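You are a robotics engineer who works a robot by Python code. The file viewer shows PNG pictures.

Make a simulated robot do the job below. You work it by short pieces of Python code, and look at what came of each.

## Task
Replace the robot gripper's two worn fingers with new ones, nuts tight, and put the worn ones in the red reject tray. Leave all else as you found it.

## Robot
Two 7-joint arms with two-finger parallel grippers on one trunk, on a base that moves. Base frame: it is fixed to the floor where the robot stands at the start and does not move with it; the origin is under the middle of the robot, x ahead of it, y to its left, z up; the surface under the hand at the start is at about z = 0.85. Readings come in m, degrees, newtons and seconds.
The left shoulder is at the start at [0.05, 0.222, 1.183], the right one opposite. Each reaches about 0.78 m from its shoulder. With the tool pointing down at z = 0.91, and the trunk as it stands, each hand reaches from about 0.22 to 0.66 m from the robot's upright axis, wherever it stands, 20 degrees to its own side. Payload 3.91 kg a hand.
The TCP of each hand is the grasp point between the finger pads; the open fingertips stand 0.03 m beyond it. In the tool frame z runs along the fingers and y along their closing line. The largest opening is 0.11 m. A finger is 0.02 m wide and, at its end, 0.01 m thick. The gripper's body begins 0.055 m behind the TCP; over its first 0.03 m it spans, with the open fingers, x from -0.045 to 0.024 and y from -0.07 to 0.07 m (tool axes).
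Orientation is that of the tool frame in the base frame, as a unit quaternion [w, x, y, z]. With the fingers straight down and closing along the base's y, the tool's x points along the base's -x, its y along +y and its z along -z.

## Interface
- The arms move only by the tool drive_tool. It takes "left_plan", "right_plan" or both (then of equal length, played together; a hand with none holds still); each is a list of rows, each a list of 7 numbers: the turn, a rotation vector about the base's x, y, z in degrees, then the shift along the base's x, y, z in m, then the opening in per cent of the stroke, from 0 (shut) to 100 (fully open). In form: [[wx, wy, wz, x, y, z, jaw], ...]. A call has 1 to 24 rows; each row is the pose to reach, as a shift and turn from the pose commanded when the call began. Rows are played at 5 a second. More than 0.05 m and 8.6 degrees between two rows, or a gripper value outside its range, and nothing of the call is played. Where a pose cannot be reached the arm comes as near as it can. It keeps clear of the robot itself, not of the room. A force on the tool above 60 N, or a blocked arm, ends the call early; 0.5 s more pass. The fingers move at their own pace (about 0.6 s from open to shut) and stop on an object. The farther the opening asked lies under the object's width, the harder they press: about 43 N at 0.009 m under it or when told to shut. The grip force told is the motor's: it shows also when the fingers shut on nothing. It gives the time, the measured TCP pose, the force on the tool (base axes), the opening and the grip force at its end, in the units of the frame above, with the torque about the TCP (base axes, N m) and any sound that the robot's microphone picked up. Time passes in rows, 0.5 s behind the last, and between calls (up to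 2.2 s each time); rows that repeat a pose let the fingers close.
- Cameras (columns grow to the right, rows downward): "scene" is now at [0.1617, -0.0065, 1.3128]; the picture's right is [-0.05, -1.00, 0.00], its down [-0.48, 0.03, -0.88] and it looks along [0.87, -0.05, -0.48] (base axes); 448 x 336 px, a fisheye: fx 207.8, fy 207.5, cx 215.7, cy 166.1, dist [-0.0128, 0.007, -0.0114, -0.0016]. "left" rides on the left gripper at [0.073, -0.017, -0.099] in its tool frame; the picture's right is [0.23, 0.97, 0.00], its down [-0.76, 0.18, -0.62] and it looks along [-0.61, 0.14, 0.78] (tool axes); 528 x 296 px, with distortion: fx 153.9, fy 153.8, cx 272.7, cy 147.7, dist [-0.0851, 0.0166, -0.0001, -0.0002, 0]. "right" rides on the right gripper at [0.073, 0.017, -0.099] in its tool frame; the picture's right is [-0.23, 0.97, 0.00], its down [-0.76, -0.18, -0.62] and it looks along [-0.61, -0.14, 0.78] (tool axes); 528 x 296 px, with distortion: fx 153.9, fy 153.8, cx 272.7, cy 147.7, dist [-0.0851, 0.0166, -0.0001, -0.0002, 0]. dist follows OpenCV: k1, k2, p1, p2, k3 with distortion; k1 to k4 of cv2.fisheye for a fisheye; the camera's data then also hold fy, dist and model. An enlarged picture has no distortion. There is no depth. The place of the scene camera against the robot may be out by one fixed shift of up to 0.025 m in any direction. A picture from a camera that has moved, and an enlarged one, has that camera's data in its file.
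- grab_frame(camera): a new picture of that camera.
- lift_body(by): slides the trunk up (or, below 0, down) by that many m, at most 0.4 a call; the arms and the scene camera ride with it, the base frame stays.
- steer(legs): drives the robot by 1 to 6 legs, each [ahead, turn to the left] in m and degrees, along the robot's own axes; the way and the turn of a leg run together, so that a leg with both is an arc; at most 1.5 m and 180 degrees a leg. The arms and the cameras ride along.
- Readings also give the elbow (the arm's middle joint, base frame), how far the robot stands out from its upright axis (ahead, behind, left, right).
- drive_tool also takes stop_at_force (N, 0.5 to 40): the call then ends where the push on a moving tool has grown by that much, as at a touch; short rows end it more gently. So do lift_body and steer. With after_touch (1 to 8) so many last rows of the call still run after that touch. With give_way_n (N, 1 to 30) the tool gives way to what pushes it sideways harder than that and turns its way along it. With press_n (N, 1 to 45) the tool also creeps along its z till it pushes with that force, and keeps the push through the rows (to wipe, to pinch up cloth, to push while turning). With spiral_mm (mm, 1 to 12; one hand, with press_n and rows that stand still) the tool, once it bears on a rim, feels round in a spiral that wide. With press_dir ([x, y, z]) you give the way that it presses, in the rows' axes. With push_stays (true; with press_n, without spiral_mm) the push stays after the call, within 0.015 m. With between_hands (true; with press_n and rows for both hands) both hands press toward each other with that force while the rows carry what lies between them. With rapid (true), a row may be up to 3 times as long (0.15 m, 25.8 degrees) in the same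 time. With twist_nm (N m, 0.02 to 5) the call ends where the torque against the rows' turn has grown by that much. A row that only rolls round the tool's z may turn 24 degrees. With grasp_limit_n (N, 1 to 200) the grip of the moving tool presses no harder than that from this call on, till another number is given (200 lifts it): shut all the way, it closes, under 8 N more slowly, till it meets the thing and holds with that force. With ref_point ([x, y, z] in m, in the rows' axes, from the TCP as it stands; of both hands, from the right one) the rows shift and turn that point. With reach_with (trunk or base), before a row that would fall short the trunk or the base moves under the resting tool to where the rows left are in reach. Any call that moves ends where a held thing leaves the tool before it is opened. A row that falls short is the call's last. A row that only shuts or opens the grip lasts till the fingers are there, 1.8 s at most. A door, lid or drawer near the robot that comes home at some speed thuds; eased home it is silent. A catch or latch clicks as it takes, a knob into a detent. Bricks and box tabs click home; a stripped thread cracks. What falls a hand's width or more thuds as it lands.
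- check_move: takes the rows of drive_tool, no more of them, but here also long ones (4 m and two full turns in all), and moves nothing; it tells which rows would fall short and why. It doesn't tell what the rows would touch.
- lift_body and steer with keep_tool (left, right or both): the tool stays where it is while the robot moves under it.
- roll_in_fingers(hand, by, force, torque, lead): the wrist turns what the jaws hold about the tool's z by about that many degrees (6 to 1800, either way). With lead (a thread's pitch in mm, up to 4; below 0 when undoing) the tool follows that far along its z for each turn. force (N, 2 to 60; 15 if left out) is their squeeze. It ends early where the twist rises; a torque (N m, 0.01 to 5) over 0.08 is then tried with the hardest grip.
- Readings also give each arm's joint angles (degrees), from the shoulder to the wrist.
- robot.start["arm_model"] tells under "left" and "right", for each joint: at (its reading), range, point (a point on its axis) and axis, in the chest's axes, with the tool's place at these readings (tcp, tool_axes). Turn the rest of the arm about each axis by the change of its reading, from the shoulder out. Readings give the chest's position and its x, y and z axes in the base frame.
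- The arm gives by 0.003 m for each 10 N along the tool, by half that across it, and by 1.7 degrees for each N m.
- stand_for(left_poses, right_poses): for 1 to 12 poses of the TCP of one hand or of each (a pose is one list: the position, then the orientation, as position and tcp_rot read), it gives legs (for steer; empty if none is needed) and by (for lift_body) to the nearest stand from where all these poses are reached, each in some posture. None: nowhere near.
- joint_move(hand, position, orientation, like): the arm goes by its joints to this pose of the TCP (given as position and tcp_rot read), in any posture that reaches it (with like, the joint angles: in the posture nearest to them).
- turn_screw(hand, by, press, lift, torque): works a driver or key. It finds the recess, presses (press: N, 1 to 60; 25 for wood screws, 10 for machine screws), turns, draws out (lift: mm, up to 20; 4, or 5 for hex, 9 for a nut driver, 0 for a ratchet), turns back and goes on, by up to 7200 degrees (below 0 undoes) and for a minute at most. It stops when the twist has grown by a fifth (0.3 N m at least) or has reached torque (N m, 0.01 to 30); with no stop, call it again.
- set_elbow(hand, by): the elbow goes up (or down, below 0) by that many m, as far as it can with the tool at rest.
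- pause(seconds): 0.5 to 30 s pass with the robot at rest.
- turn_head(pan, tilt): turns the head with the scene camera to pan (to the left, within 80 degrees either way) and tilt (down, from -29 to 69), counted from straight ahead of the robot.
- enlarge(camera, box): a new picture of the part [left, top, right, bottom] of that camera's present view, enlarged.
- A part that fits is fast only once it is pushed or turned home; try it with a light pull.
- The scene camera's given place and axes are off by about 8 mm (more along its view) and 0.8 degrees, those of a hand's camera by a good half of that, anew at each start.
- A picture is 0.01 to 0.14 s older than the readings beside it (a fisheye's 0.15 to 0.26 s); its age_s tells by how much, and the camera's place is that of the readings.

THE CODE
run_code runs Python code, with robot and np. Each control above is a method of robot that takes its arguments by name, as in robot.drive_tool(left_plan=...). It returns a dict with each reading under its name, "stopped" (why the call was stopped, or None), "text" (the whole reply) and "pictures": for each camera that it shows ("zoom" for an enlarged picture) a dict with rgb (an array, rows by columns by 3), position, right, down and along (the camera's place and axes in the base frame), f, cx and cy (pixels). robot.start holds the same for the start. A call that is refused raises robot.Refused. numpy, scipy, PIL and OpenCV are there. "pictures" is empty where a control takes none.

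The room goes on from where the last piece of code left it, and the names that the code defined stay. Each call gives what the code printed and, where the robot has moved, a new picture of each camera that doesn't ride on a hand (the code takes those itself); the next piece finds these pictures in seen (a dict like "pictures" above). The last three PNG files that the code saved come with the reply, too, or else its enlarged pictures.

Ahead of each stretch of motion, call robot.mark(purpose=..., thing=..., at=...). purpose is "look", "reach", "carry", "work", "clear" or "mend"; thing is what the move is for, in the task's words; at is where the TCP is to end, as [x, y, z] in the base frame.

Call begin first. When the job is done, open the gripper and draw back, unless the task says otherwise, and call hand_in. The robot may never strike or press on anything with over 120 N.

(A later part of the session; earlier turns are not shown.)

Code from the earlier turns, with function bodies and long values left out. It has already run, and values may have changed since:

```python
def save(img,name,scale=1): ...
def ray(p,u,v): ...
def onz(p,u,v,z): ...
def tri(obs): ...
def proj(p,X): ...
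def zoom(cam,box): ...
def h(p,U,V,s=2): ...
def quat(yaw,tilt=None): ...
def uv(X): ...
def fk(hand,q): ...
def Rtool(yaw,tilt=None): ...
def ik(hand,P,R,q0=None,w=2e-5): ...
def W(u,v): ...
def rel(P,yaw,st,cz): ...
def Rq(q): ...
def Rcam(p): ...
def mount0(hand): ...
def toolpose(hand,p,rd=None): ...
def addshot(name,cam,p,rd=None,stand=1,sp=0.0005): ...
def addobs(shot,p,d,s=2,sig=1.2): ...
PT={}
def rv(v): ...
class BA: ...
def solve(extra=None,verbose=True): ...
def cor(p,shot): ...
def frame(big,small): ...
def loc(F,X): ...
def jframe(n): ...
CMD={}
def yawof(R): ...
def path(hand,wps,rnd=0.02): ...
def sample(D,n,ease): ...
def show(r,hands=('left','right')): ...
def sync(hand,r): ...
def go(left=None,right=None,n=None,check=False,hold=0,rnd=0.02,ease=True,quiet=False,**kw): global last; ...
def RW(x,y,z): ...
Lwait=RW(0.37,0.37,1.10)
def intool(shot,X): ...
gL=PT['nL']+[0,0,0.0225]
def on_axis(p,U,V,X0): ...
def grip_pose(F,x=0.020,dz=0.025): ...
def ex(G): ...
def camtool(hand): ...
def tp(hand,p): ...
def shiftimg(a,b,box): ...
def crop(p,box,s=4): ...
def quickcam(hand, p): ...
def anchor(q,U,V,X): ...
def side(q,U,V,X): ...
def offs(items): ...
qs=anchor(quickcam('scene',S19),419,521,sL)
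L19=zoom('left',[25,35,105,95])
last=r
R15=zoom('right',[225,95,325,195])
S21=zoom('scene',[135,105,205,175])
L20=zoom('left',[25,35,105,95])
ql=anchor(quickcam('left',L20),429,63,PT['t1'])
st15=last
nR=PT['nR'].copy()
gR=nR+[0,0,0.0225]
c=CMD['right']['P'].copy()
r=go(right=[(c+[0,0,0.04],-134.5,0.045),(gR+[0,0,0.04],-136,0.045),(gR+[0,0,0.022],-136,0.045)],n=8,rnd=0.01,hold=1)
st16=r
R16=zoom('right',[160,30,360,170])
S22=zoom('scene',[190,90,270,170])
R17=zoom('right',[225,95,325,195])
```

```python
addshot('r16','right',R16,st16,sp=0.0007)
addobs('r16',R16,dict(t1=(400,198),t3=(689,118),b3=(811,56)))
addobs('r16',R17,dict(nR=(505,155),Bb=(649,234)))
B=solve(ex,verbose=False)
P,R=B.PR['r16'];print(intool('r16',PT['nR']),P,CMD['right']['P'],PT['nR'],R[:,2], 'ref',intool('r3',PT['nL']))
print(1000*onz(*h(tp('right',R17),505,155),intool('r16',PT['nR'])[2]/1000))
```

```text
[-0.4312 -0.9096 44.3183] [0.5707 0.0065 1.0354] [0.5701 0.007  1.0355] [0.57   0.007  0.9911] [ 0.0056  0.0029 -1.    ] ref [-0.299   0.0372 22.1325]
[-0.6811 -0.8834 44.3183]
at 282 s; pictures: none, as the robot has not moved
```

```python
CMD['right']['P']=P.copy();CMD['right']['R']=R.copy()
gR=P+R@np.array([-0.00055,-0.0009,0.0443])+[0,0,0.0222]
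r=go(right=[(gR,-136,0.035)],n=3,quiet=True)
r=go(right=[(gR,-136,0.0)],n=1,hold=2,grasp_limit_n=200)
R18=zoom('right',[225,95,325,195]); save(R18['rgb'],'z1.png',2)
S23=zoom('scene',[190,90,270,170]); save(S23['rgb'],'z2.png',2)
robot.mark(purpose='work',thing='undo the nut of the right worn finger',at=list(gR))
if np.hypot(*r['right_ft_force'][:2])<8:
    r=go(right=[(gR,-132,0.0)],n=8,ease=False,twist_nm=0.3)
```

```text
t 283.8 stopped None
right P [0.5684 0.0066 1.0145] d(mm) [-1.5 -0.3  1.2] yaw -136.1 drot [ 0.08  0.4  -0.06] F [0.7, -1.1, 1.2] T [-0.02, -0.04, 0.0] open 0.0235 grip 43.5 q [93.1, 19.1, -90.3, 99.7, -86.7, 90.5, 8.7]
  | right joints allow a turn about the tool's z of: [160.0, -180.0]
  | chest position: [0.2239, 0.2132, 1.1855]
t 285.5 stopped None
right P [0.5684 0.0066 1.0145] d(mm) [-1.5 -0.3  1.2] yaw -132.4 drot [-0.14  0.31 -0.35] F [-0.2, -0.7, 0.5] T [0.0, 0.03, -0.06] open 0.0235 grip 43.0 q [93.1, 19.0, -90.2, 99.7, -86.8, 90.6, 4.9]
  | right joints allow a turn about the tool's z of: [170.0, -170.0]
  | chest position: [0.2238, 0.2133, 1.1854]
at 286 s; pictures: scene, z1.png, z2.png
```

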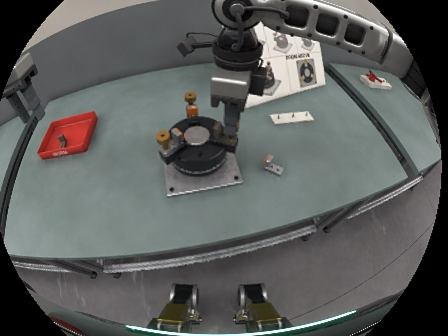

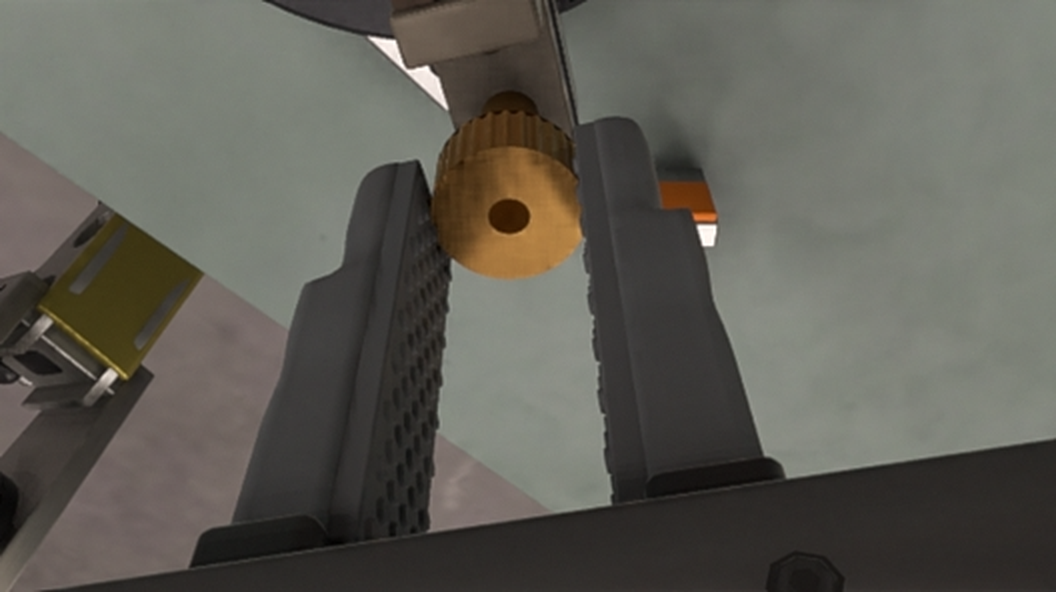

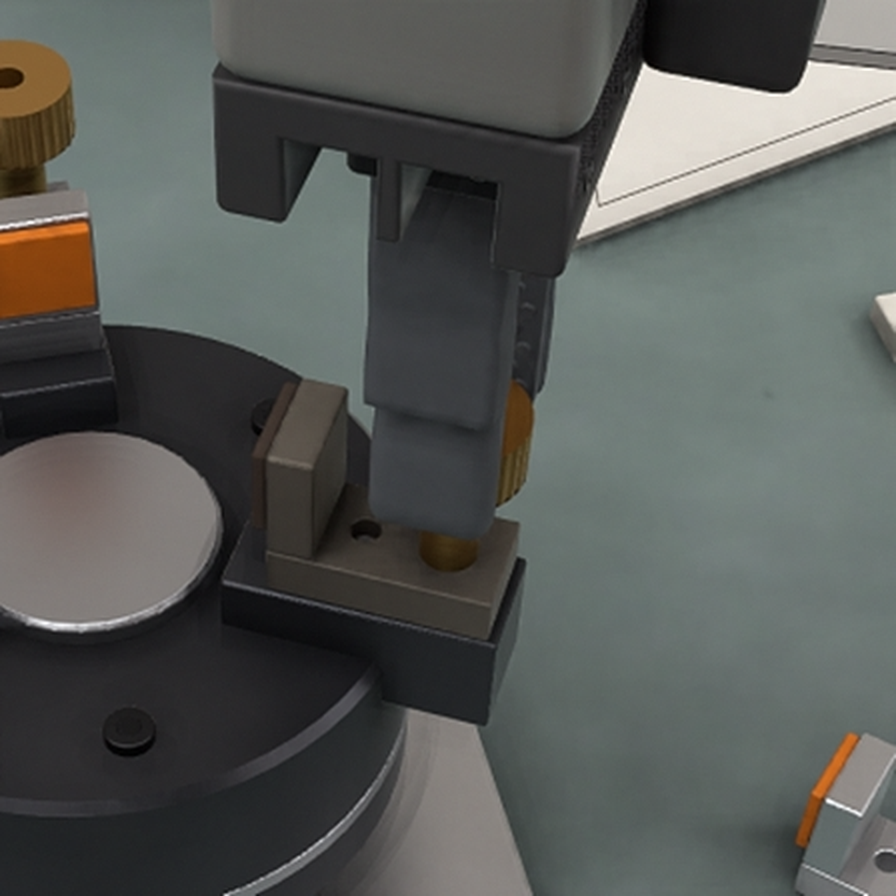

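```python
r=robot.roll_in_fingers(hand='right',by=-1800,force=20,torque=0.8,lead=-1.0); last=r; show(r,['right'])
R19=zoom('right',[225,95,325,195]); save(R19['rgb'],'z1.png',2)
S24=zoom('scene',[190,90,270,170]); save(S24['rgb'],'z2.png',2)
```

```text
t 356.0 stopped None
right P [0.569  0.0075 1.0169] d(mm) [-0.9  0.6  3.6] yaw 18.2 drot [ -0.82   0.32 150.19] F [0.5, 0.4, -0.2] T [0.0, -0.03, 0.0] open 0.0379 grip 0.0 q [87.7, 19.0, -83.6, 100.6, -91.8, 96.0, -144.9]
  | chest position: [0.2238, 0.2133, 1.1854]
  | fingers rolled: -1050.0
  | strokes: 7
at 356 s; pictures: scene, z1.png, z2.png
```

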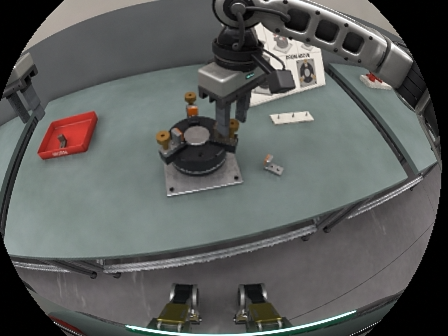

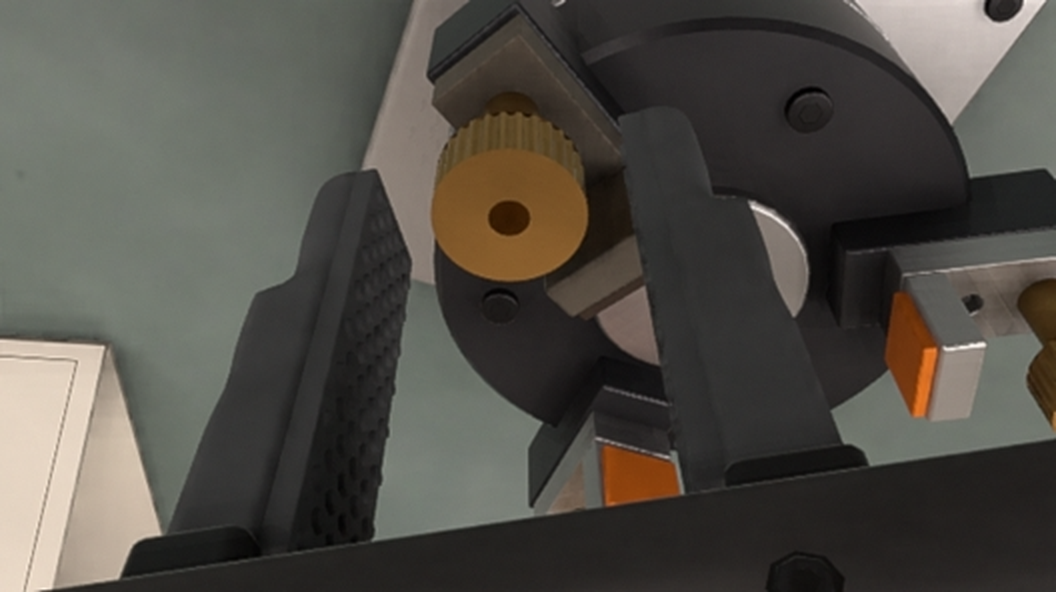

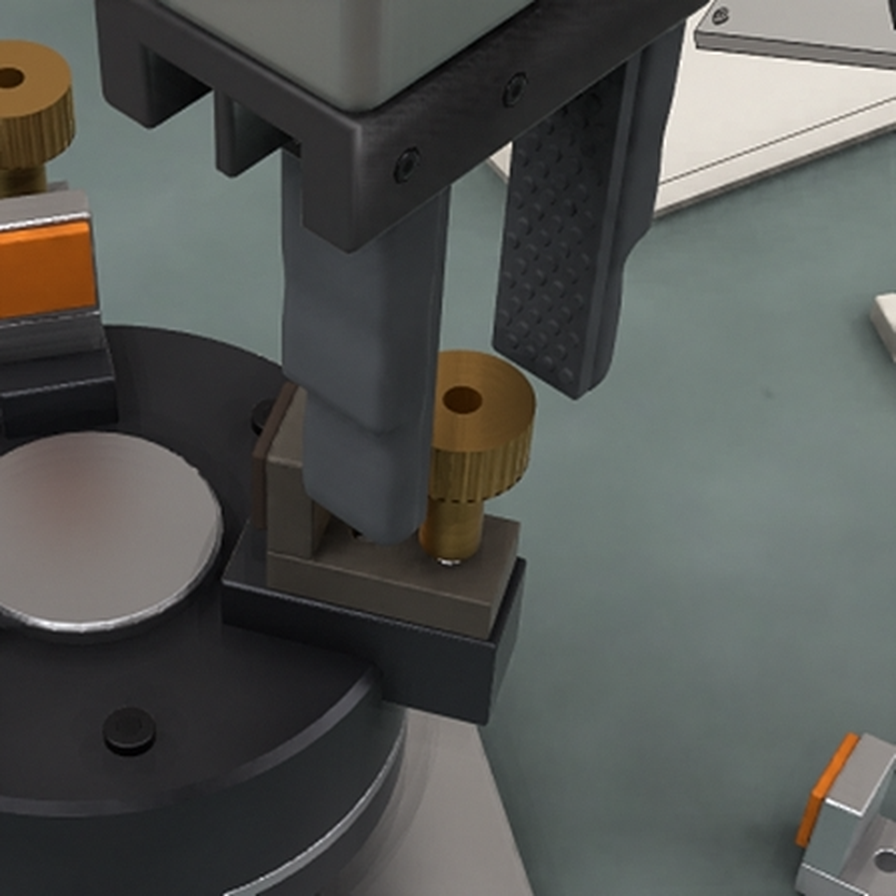

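```python
r=robot.roll_in_fingers(hand='right',by=-900,force=20,torque=0.8,lead=-1.0); last=r; show(r,['right']);st17=r
R20=zoom('right',[225,95,325,195]); save(R20['rgb'],'z1.png',2)
S25=zoom('scene',[190,90,270,170]); save(S25['rgb'],'z2.png',2)
```

```text
t 397.4 stopped it has come off its thread and is still held
right P [0.5685 0.008  1.0232] d(mm) [-1.4  1.1  9.9] yaw 18.3 drot [ -0.84  -0.03 150.3 ] F [-0.1, 0.5, 0.3] T [0.01, -0.03, -0.01] open 0.0236 grip 17.5 q [88.0, 19.0, -82.7, 100.6, -91.3, 96.7, -144.9]
  | chest position: [0.2238, 0.2133, 1.1854]
  | fingers rolled: -540.0
  | strokes: 4
  | stopped: it has come off its thread and is still held
at 397 s; pictures: scene, z1.png, z2.png
```

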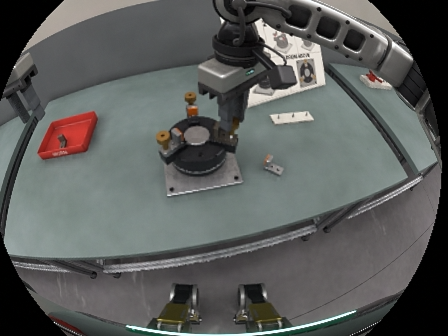

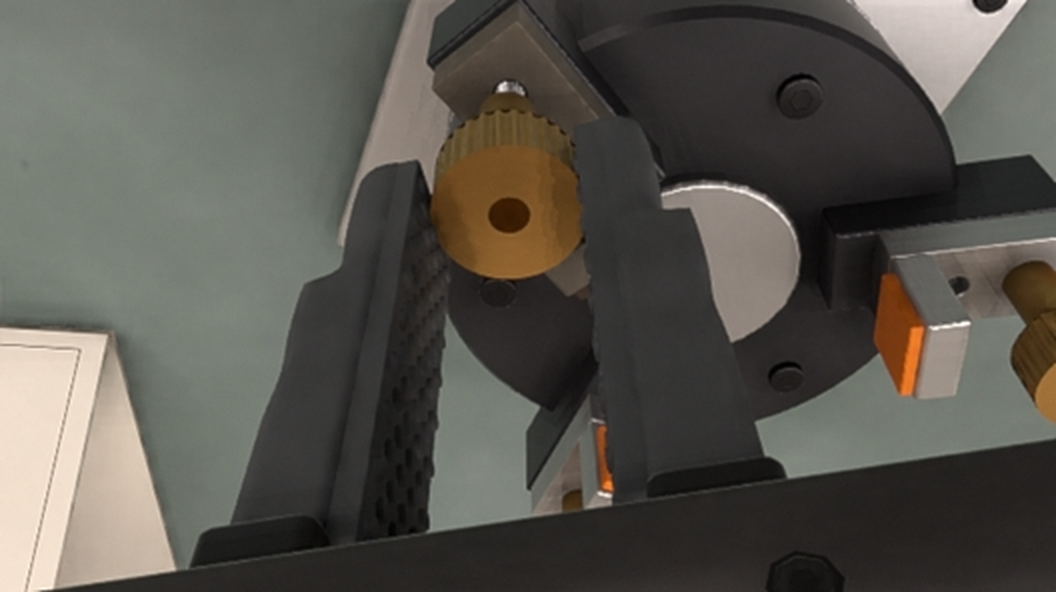

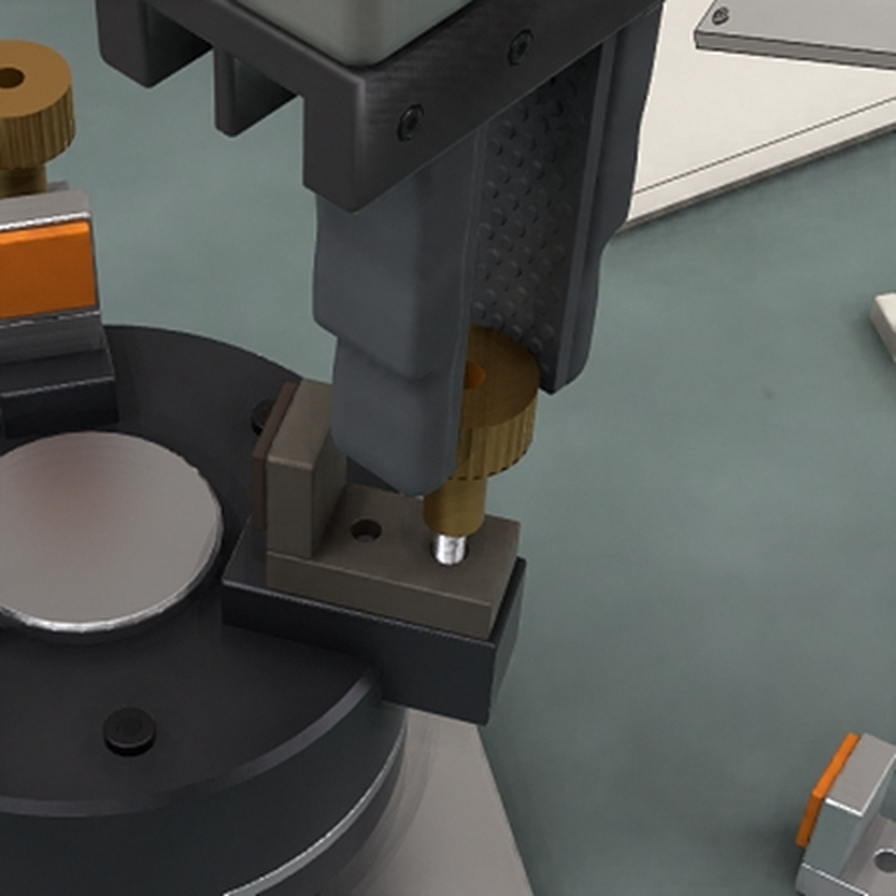

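```python
CMD['right']['P'],CMD['right']['R']=toolpose('right',R20,st17);CMD['right']['jaw']=0
offR=dict(P=CMD['right']['P'].copy(),R=CMD['right']['R'].copy());print(offR)
Rpark2=RW(0.42,-0.36,1.09)
robot.mark(purpose='carry',thing='nut, held aside',at=list(Rpark2))
r=go(right=[(offR['P']+[0,0,0.02],None,0)],n=3,grasp_limit_n=25,quiet=True)
FR=jframe('nR');wR=grip_pose(FR,x=0.0205);print(wR,FR[2])
lw=[(Lwait+[-0.03,-0.06,0],-15,0.045),(wR+[0.01,0.05,0.10],36,0.045),(wR+[0,0,0.075],FR[2],0.045),(wR+[0,0,0.05],FR[2],0.045)]
rw=[(offR['P']+[-0.02,-0.05,0.055],12,0),(Rpark2,-25,0)]
r=go(left=lw,right=rw,check=True)
if 'every row is in reach' in r['text']:
    robot.mark(purpose='reach',thing='right worn finger',at=list(wR))
    r=go(left=lw,right=rw,n=14,hold=1);st18=r
    L21=zoom('left',[190,45,340,175]); save(L21['rgb'],'z1.png',2)
    S26=zoom('scene',[190,90,270,170]); save(S26['rgb'],'z2.png',2)
    Rf=robot.grab_frame(camera='right')['pictures']['right'];save(Rf['rgb'],'z3.png',2)
```

```text
{'P': array([0.569 , 0.0077, 1.023 ]), 'R': array([[-0.9493, -0.314 ,  0.0114],
       [-0.3141,  0.9494, -0.0049],
       [-0.0093, -0.0083, -0.9999]])}
[0.5847 0.0212 0.9823] 44.055465861819975
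11 rows: every row is in reach
t 401.8 stopped None
left P [0.5825 0.0196 1.0339] d(mm) [-2.2 -1.6  1.6] yaw 43.2 drot [ 0.51 -0.04 -0.88] F [0.0, -0.2, -0.1] T [0.0, -0.01, -0.02] open 0.0448 grip 0.1 q [93.1, 14.2, -86.9, 94.7, -86.6, 94.0, -27.9]
right P [ 0.4262 -0.3021  1.0914] d(mm) [ 0.1 -1.1  1.4] yaw -24.8 drot [-0.   -0.    0.18] F [-0.2, 0.4, -0.2] T [-0.03, -0.02, 0.01] open 0.0237 grip 25.2 q [94.3, 68.4, -77.9, 99.9, -85.4, 105.5, -151.0]
  | left joints allow a turn about the tool's z of: [140.0, -200.0]
  | right joints allow a turn about the tool's z of: [320.0, -20.0]
  | chest position: [0.2229, 0.2137, 1.1888]
at 402 s; pictures: scene, z1.png, z2.png, z3.png
```

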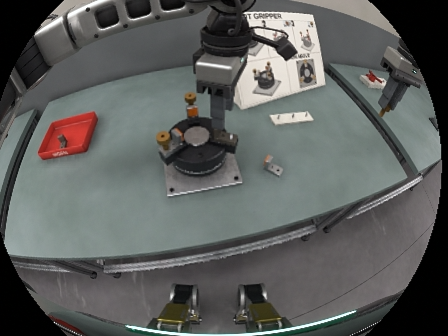

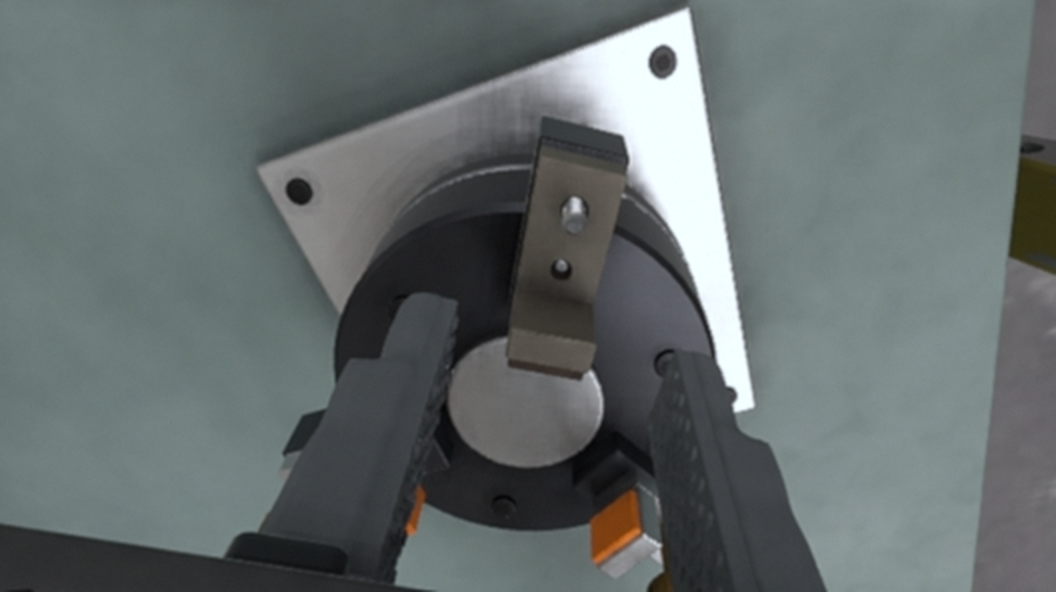

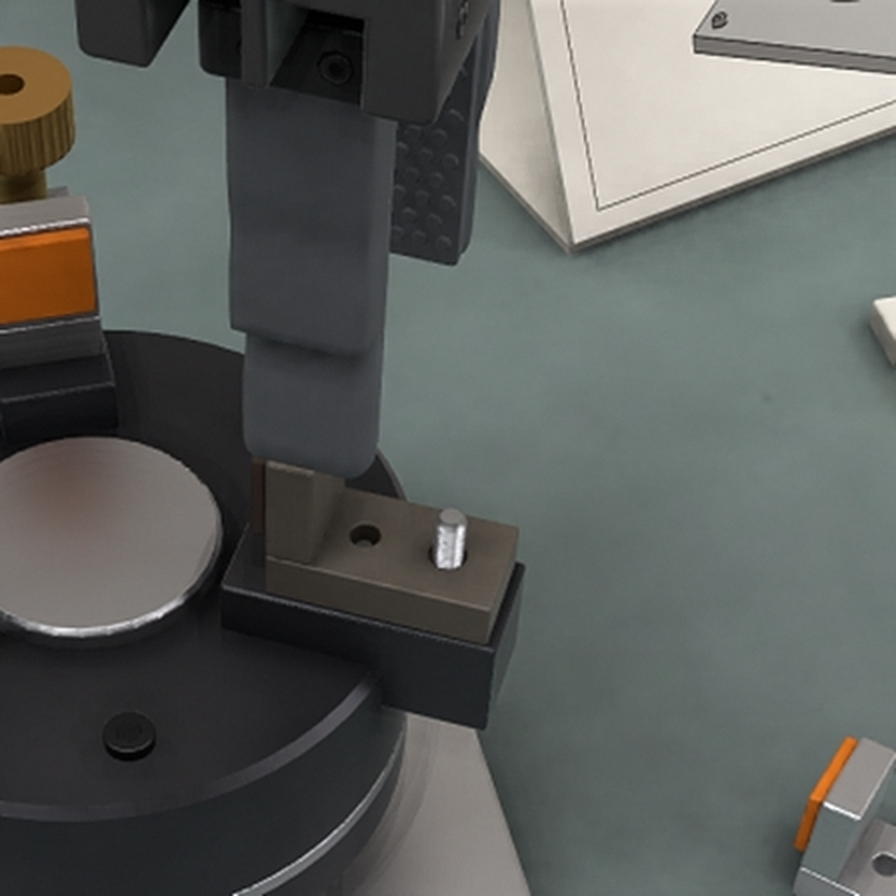

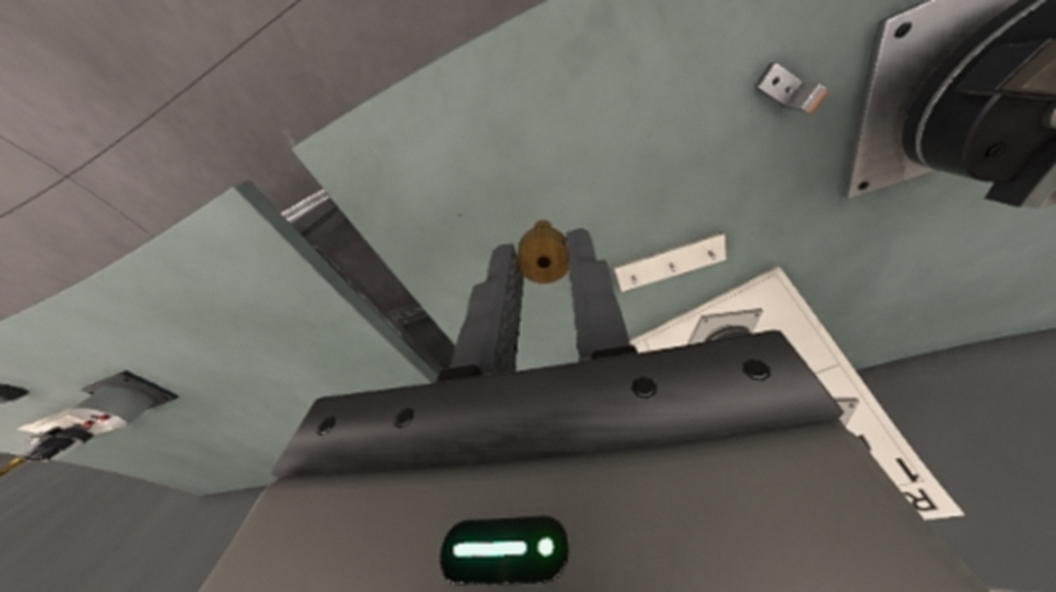

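```python
addshot('l18','left',L21,st18,sp=0.0008);addshot('s18','scene',S26,sp=0.001)
addobs('l18',L21,dict(b2=(662,62),b3=(299,192),t2=(504,507),dR=(561,269),sR=(573,223)))
addobs('s18',S26,dict(sR=(452,517),dR=(366,536),t1=(129,733),nF=(10,84)))
def ex(G):
    r=[]
    for g in (['nL','nR','nF'],['dL','dR'],['Ab','As','Bb','Bs'],['b1','b2','b3','b4'],['t1','t2','t3'],['sL','sR']):
        for a in g[1:]: r.append((G(a)[2]-G(g[0])[2])/.0002)
    r+=list((G('sL')-G('nL'))[:2]/.0001)+list((G('sR')-G('nR'))[:2]/.0001)
    return r
B=solve(ex,verbose=False)
cen=(PT['nL']+PT['nR']+PT['nF'])/3
FR=jframe('nR');P,R=B.PR['l18']
print(FR[0],FR[2],intool('l18',FR[0]),intool('l18',PT['dR']),P,yawof(R),R[:,2],CMD['left']['P'])
zz=intool('l18',FR[0])[2]/1000
for U,V in [(574,209),(561,269),(538,156),(623,176)]: print(1000*onz(*h(tp('left',L21),U,V),zz))
CMD['left']['P']=P.copy();CMD['left']['R']=R.copy()
wR=grip_pose(FR,x=0.0205)
r=go(left=[(wR,FR[2],0.034)],n=5,quiet=True)
r=go(left=[(wR,FR[2],0.0)],n=1,hold=2)
st19=r
L22=zoom('left',[215,70,315,170]); save(L22['rgb'],'z1.png',2)
S27=zoom('scene',[190,90,270,170]); save(S27['rgb'],'z2.png',2)
```

```text
[0.5699 0.007  0.9573] 44.12937063682103 [18.1897 -1.1549 76.2323] [ 2.231  -0.6825 76.3332] [0.5823 0.0196 1.0337] 43.25651143615122 [ 0.0011  0.0089 -1.    ] [0.5847 0.0212 1.0323]
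[18.3995 -1.015  76.2323]
[ 2.3996 -0.6708 76.2323]
[ 28.4766 -12.4025  76.2323]
[28.8319  8.774  76.2323]
t 404.2 stopped None
left P [0.5846 0.0226 0.9816] d(mm) [-0.   1.3 -0.7] yaw 44.3 drot [-0.11 -0.04  0.18] F [0.0, -0.3, 0.3] T [-0.02, 0.02, 0.0] open 0.0213 grip 42.8 q [87.3, 15.3, -91.3, 95.9, -93.0, 88.1, -27.0]
  | left joints allow a turn about the tool's z of: [140.0, -200.0]
  | chest position: [0.2244, 0.2147, 1.1956]
at 404 s; pictures: scene, z1.png, z2.png
```

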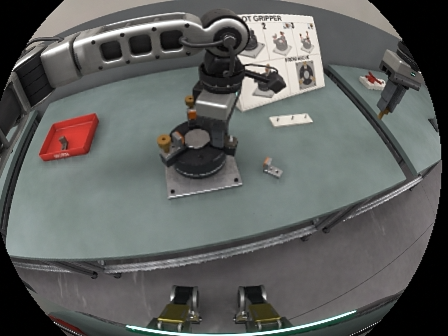

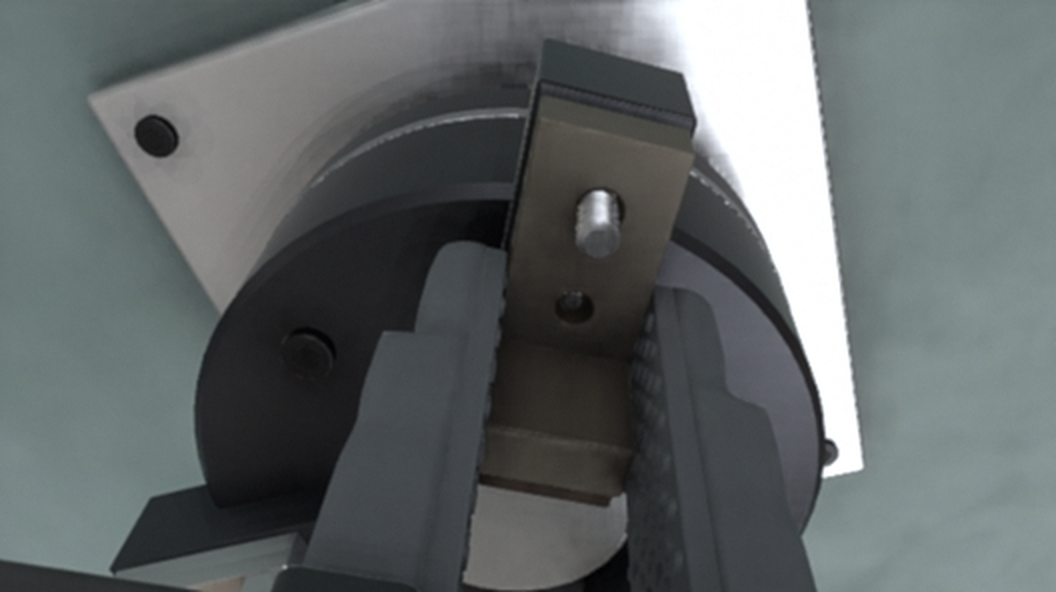

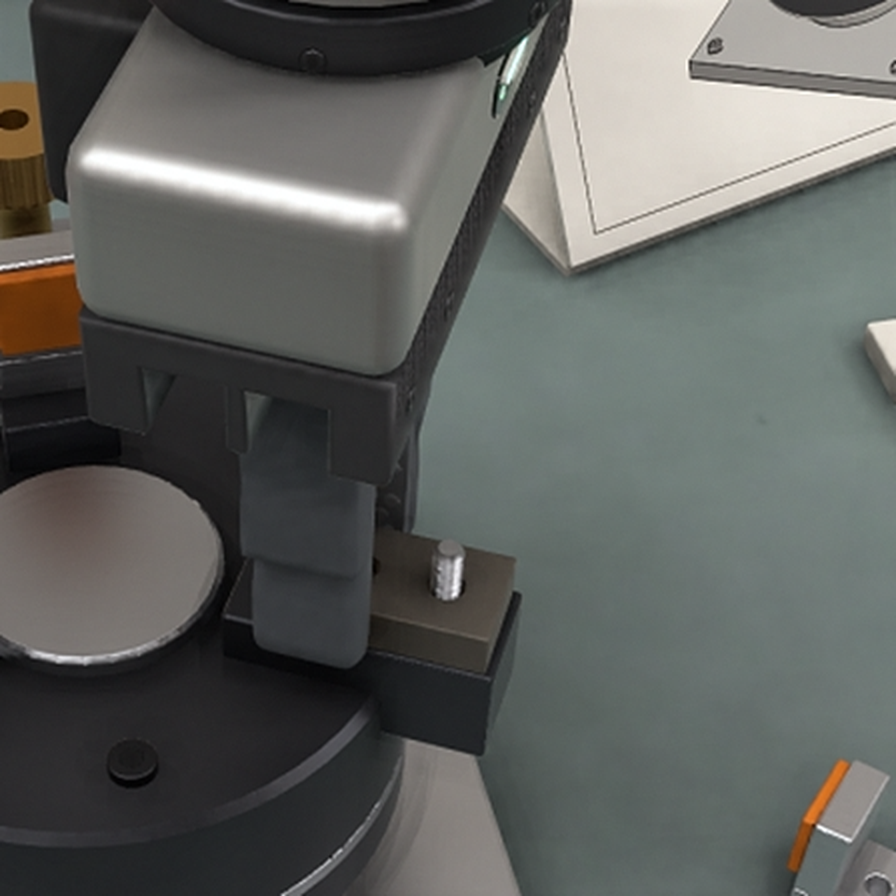

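```python
refR=dict(P=CMD['left']['P'].copy(),R=CMD['left']['R'].copy(),pic=L22,rd=st19)
P2=np.array([0.876,0.369,0.897])
robot.mark(purpose='carry',thing='right worn finger to the red tray',at=list(P2+[0,0,-0.009]))
r=go(left=[(wR+[0,0,0.028],FR[2],0.0)],n=5,stop_at_force=20)
st20=r
L23=zoom('left',[215,70,315,170]); save(L23['rgb'],'z1.png',2)
S28=zoom('scene',[190,90,270,170]); save(S28['rgb'],'z2.png',2)
if not r['stopped']:
    w=[(wR+[0.003,0.005,0.075],40,0),(np.array([0.68,0.17,1.06]),18,0),(P2+[-0.015,-0.015,0.075],-10,0),(P2,-10,0)]
    r=go(left=w,check=True)
    if 'every row is in reach' in r['text']:
        r=go(left=w,n=17)
        Lf=robot.grab_frame(camera='left')['pictures']['left'];save(Lf['rgb'],'z3.png',2)
```

```text
t 405.9 stopped None
left P [0.5847 0.0217 1.0115] d(mm) [0.1 0.4 1.2] yaw 44.3 drot [-0.06 -0.15  0.18] F [0.9, -0.3, -0.3] T [0.0, -0.03, -0.01] open 0.0213 grip 43.4 q [90.0, 15.4, -89.1, 96.1, -90.1, 90.8, -27.1]
  | left joints allow a turn about the tool's z of: [140.0, -200.0]
  | chest position: [0.2244, 0.2147, 1.1956]
14 rows: every row is in reach
t 409.8 stopped None
left P [0.8767 0.3699 0.8956] d(mm) [ 0.7  0.9 -1.4] yaw -9.4 drot [-0.2   0.36  0.6 ] F [0.0, 0.5, -1.1] T [0.0, 0.03, -0.01] open 0.0213 grip 42.7 q [73.5, 56.7, -86.1, 63.5, -93.3, 77.3, -154.5]
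  | left joints allow a turn about the tool's z of: [10.0, -320.0]
  | chest position: [0.2227, 0.2142, 1.2009]
at 410 s; pictures: scene, z1.png, z2.png, z3.png
```

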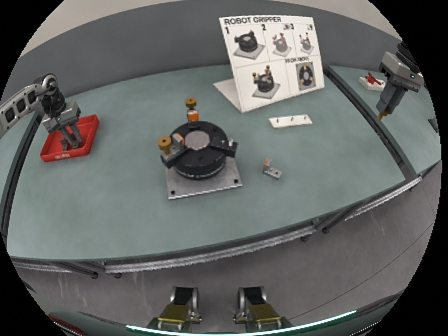

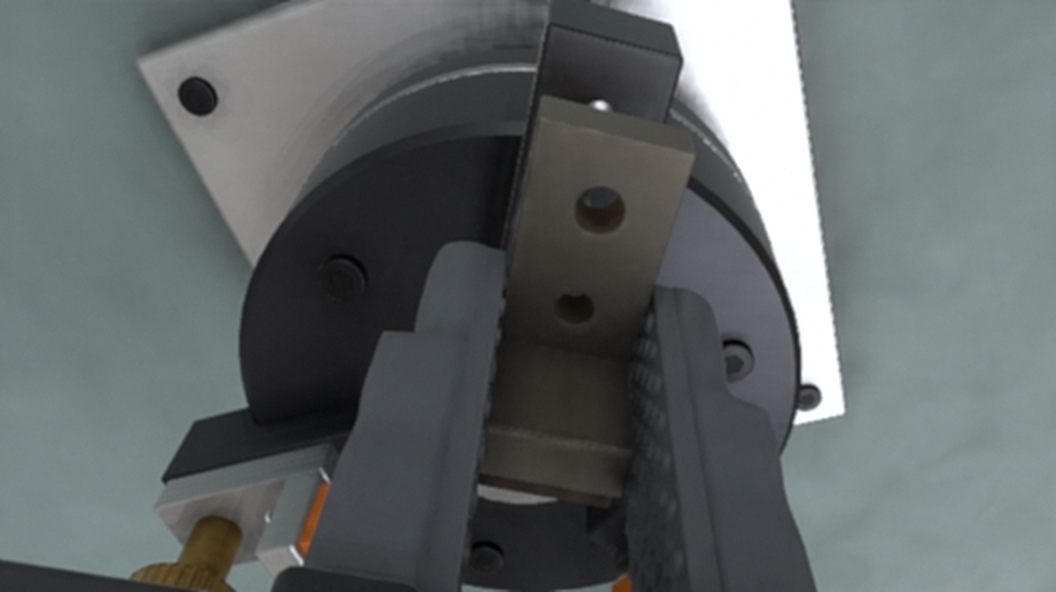

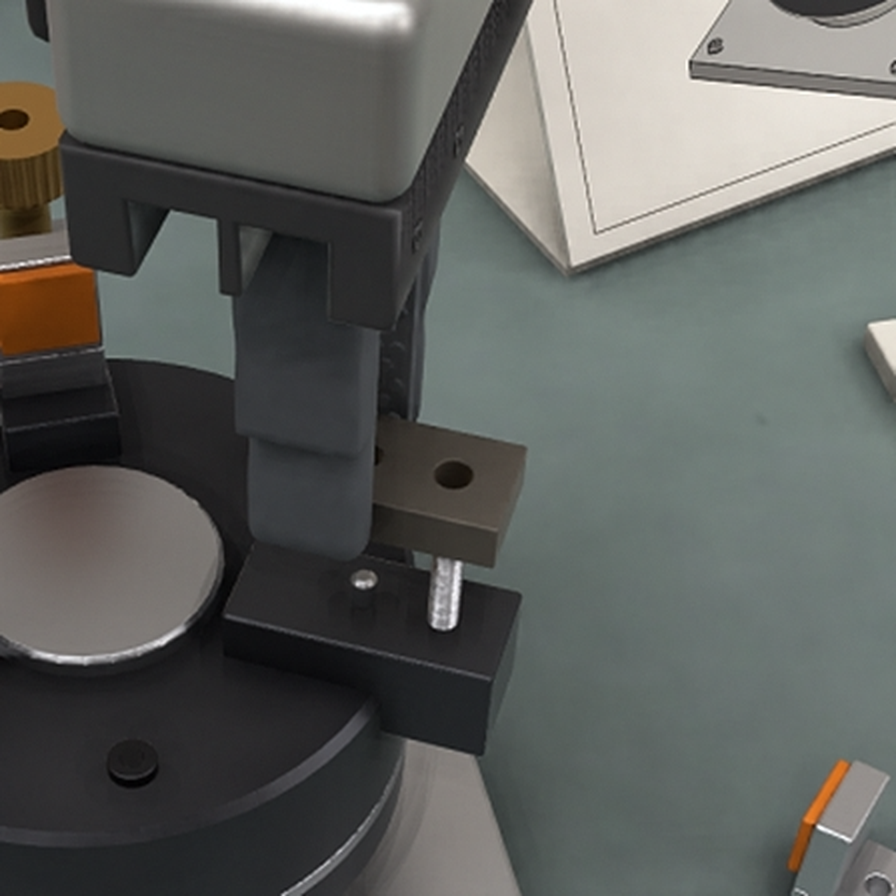

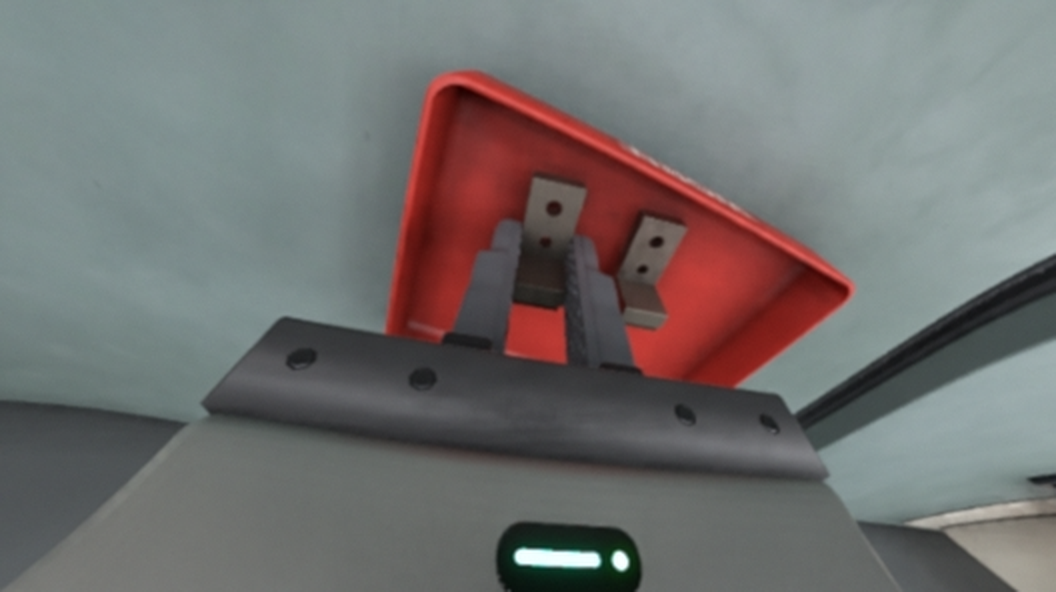

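```python
r=go(left=[(P2+[0,0,-0.012],-10,0)],n=3,stop_at_force=3)
Pt=np.array([P2[0],P2[1],0.8885]) if r['stopped'] else CMD['left']['P'].copy()
CMD['left']['P']=Pt.copy()
robot.mark(purpose='clear',thing='worn finger in the red tray',at=list(Pt+[0,0,0.06]))
r=go(left=[(Pt,-10,0.038)],n=1,quiet=True)
FB=frame('Bb','Bs');gB=grip_pose(FB,x=0.0205);print(gB,FB[2])
robot.mark(purpose='reach',thing='second new finger',at=list(gB))
w=[(Pt+[-0.004,-0.004,0.08],-10,0.038),(np.array([0.74,0.23,1.06]),2,0.045),(np.array([0.555,-0.035,1.06]),24,0.045),(gB+[0,0,0.115],FB[2],0.045),(gB+[0,0,0.05],FB[2],0.045)]
r=go(left=w,check=True)
r2=go(left=w[:-1]+[(gB,FB[2],0.04)],check=True)
if 'every row is in reach' in r['text']:
    r=go(left=w,n=21,hold=1);st21=r
    L24=zoom('left',[190,45,340,175]); save(L24['rgb'],'z1.png',2)
    save(zoom('scene',[30,100,110,170])['rgb'],'z3.png',1)
```

```text
t 411.1 stopped stopped in row 3 (left hand): the force on the tool changed by as much as was asked; the commanded pose now lies on the row's line, as far along as the tool got
left P [0.8758 0.3705 0.8875] d(mm) [-0.2  1.5  2.5] yaw -9.4 drot [-0.31  0.37  0.6 ] F [0.9, -0.4, -0.1] T [0.02, -0.02, 0.03] open 0.0213 grip 43.2 q [72.7, 56.2, -86.2, 62.8, -93.4, 76.4, -154.8]
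  | left joints allow a turn about the tool's z of: [10.0, -320.0]
  | chest position: [0.2226, 0.2142, 1.2009]
  | stopped in row 3 (left hand): the force on the tool changed by as much as was asked; the commanded pose now lies on the row's line, as far along as the tool got
[ 0.5243 -0.0809  0.8844] 29.15748047980279
18 rows: every row is in reach
19 rows: every row is in reach
t 416.3 stopped None
left P [ 0.5253 -0.0774  0.936 ] d(mm) [1.  3.5 1.6] yaw 29.2 drot [-0.28  0.16  0.03] F [-0.2, -0.1, 0.3] T [-0.03, 0.01, -0.01] open 0.0443 grip 0.1 q [81.7, -7.3, -94.6, 73.0, -96.8, 84.0, -41.8]
  | left joints allow a turn about the tool's z of: [130.0, -230.0]
  | chest position: [0.2227, 0.2142, 1.2004]
at 416 s; pictures: scene, z1.png, z3.png
```

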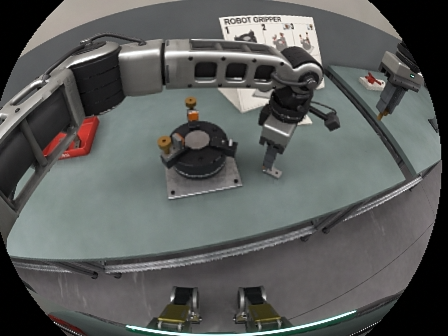

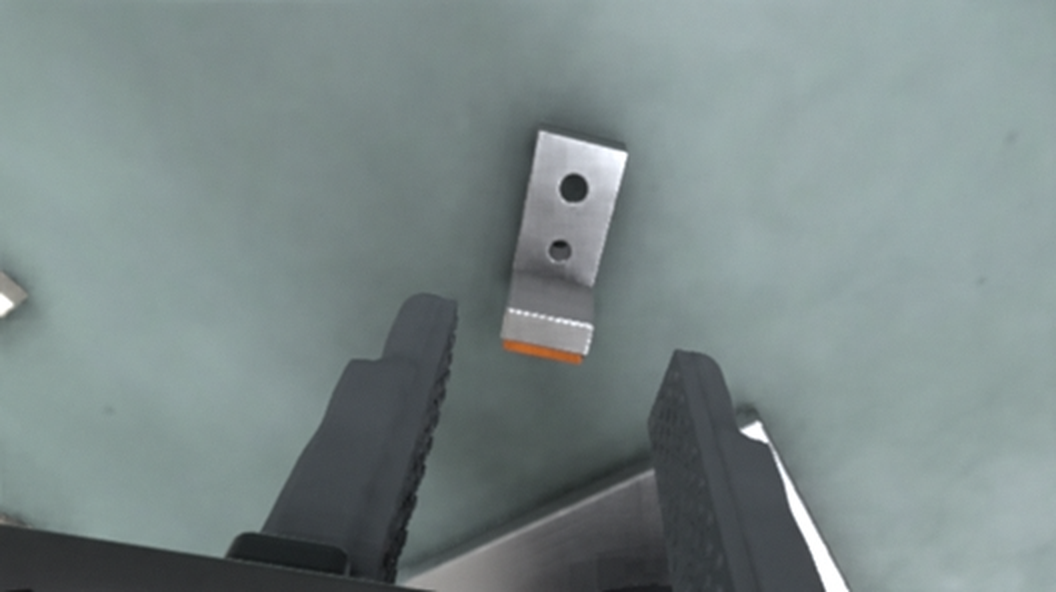

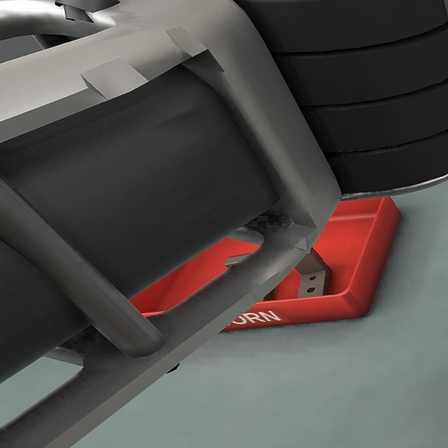

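```python
addshot('l21','left',L24,st21,sp=0.0008)
addobs('l21',L24,dict(Bb=(574,188),Bs=(559.5,250)))
B=solve(ex,verbose=False)
P,R=B.PR['l21'];print(intool('l21',PT['Bb']),intool('l21',PT['Bs']),P,yawof(R),R[:,2])
zz=intool('l21',PT['Bb'])[2]/1000
Q=[onz(*h(tp('left',L24),U,V),zz) for U,V in [(574,188),(559.5,250),(539,130),(628,152),(513,268),(595,285)]]
for q in Q: print(1000*q)
d=(Q[4]+Q[5]-Q[2]-Q[3])/2+(Q[1]-Q[0]);dw=R@d;yB=np.degrees(np.arctan2(dw[1],dw[0]));print(yB)
CMD['left']['P']=P.copy();CMD['left']['R']=R.copy()
hole=P+R@Q[0];gB=hole-Rtool(yB)@np.array([0.021,0,0.0251]);print(gB)
if abs(yB-29.2)<2:
    r=go(left=[(gB,yB,0.034)],n=5,quiet=True)
    r=go(left=[(gB,yB,0.0)],n=1,hold=2)
    st22=r
    L25=zoom('left',[215,70,315,170]); save(L25['rgb'],'z1.png',2)
```

```text
[23.4815 -2.2785 75.8029] [ 7.414  -2.2722 75.8148] [ 0.5259 -0.0773  0.9352] 29.15577313646892 [-0.0024 -0.001  -1.    ]
[23.4463 -2.2568 75.8029]
[ 7.4855 -2.2546 75.8029]
[ 34.1956 -13.3436  75.8029]
[34.4286  8.3372 75.8029]
[ -0.1316 -13.2166  75.8029]
[ 0.3522  9.2517 75.8029]
29.753030378065787
[ 0.5246 -0.0804  0.8845]
t 418.6 stopped None
left P [ 0.5228 -0.0815  0.8847] d(mm) [-1.7 -1.1  0.2] yaw 30.2 drot [-0.27 -0.31  0.41] F [-0.2, 0.6, -0.1] T [-0.02, 0.01, 0.0] open 0.0211 grip 43.2 q [76.7, -9.3, -98.6, 68.3, -100.3, 79.1, -42.1]
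  | left joints allow a turn about the tool's z of: [130.0, -220.0]
  | chest position: [0.2228, 0.2153, 1.2011]
at 419 s; pictures: scene, z1.png
```

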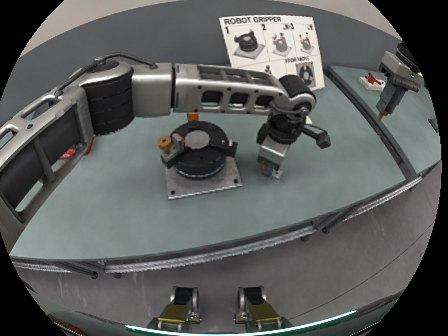

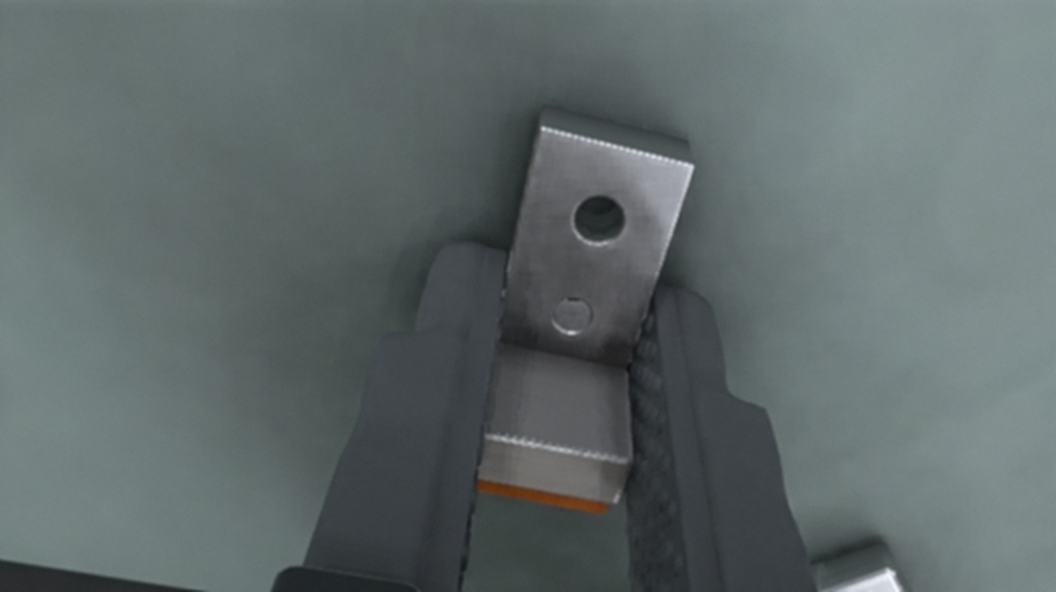

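```python
hb=onz(*h(tp('left',L25),599.5,220),0.0251);hs=onz(*h(tp('left',L25),573,316),0.0251);print(hb*1000,hs*1000)
FR=jframe('nR');yR=FR[2]
seatR=FR[0]-Rtool(yR)@hb;print(seatR,yR)
robot.mark(purpose='carry',thing='new finger onto the right jaw',at=list(seatR))
w=[(gB+[0,0,0.11],32,0),(np.array([0.545,-0.04,1.035]),39,0),(seatR+[-0.002,-0.003,0.048],yR,0),(seatR+[0,0,0.026],yR,0)]
r=go(left=w,check=True,rnd=0.014)
if 'every row is in reach' in r['text']:
    r=go(left=w,n=11,rnd=0.014,hold=1);st23=r
    L26=zoom('left',[215,70,315,170]); save(L26['rgb'],'z1.png',2)
    S29=zoom('scene',[190,90,270,170]); save(S29['rgb'],'z2.png',2)
```

```text
[19.9105  0.2839 25.1   ] [ 3.7493  0.1563 25.1   ]
[0.5844 0.0207 0.9824] 44.09850144176639
7 rows: every row is in reach
t 421.2 stopped None
left P [0.5835 0.0209 1.0088] d(mm) [-0.9  0.2  0.4] yaw 44.2 drot [-0.13 -0.3   0.06] F [-0.1, 0.0, -1.8] T [0.01, -0.01, -0.02] open 0.0211 grip 42.8 q [87.7, 14.7, -87.6, 95.9, -92.4, 92.0, -26.7]
  | left joints allow a turn about the tool's z of: [140.0, -200.0]
  | chest position: [0.2236, 0.2138, 1.1997]
at 421 s; pictures: scene, z1.png, z2.png
```

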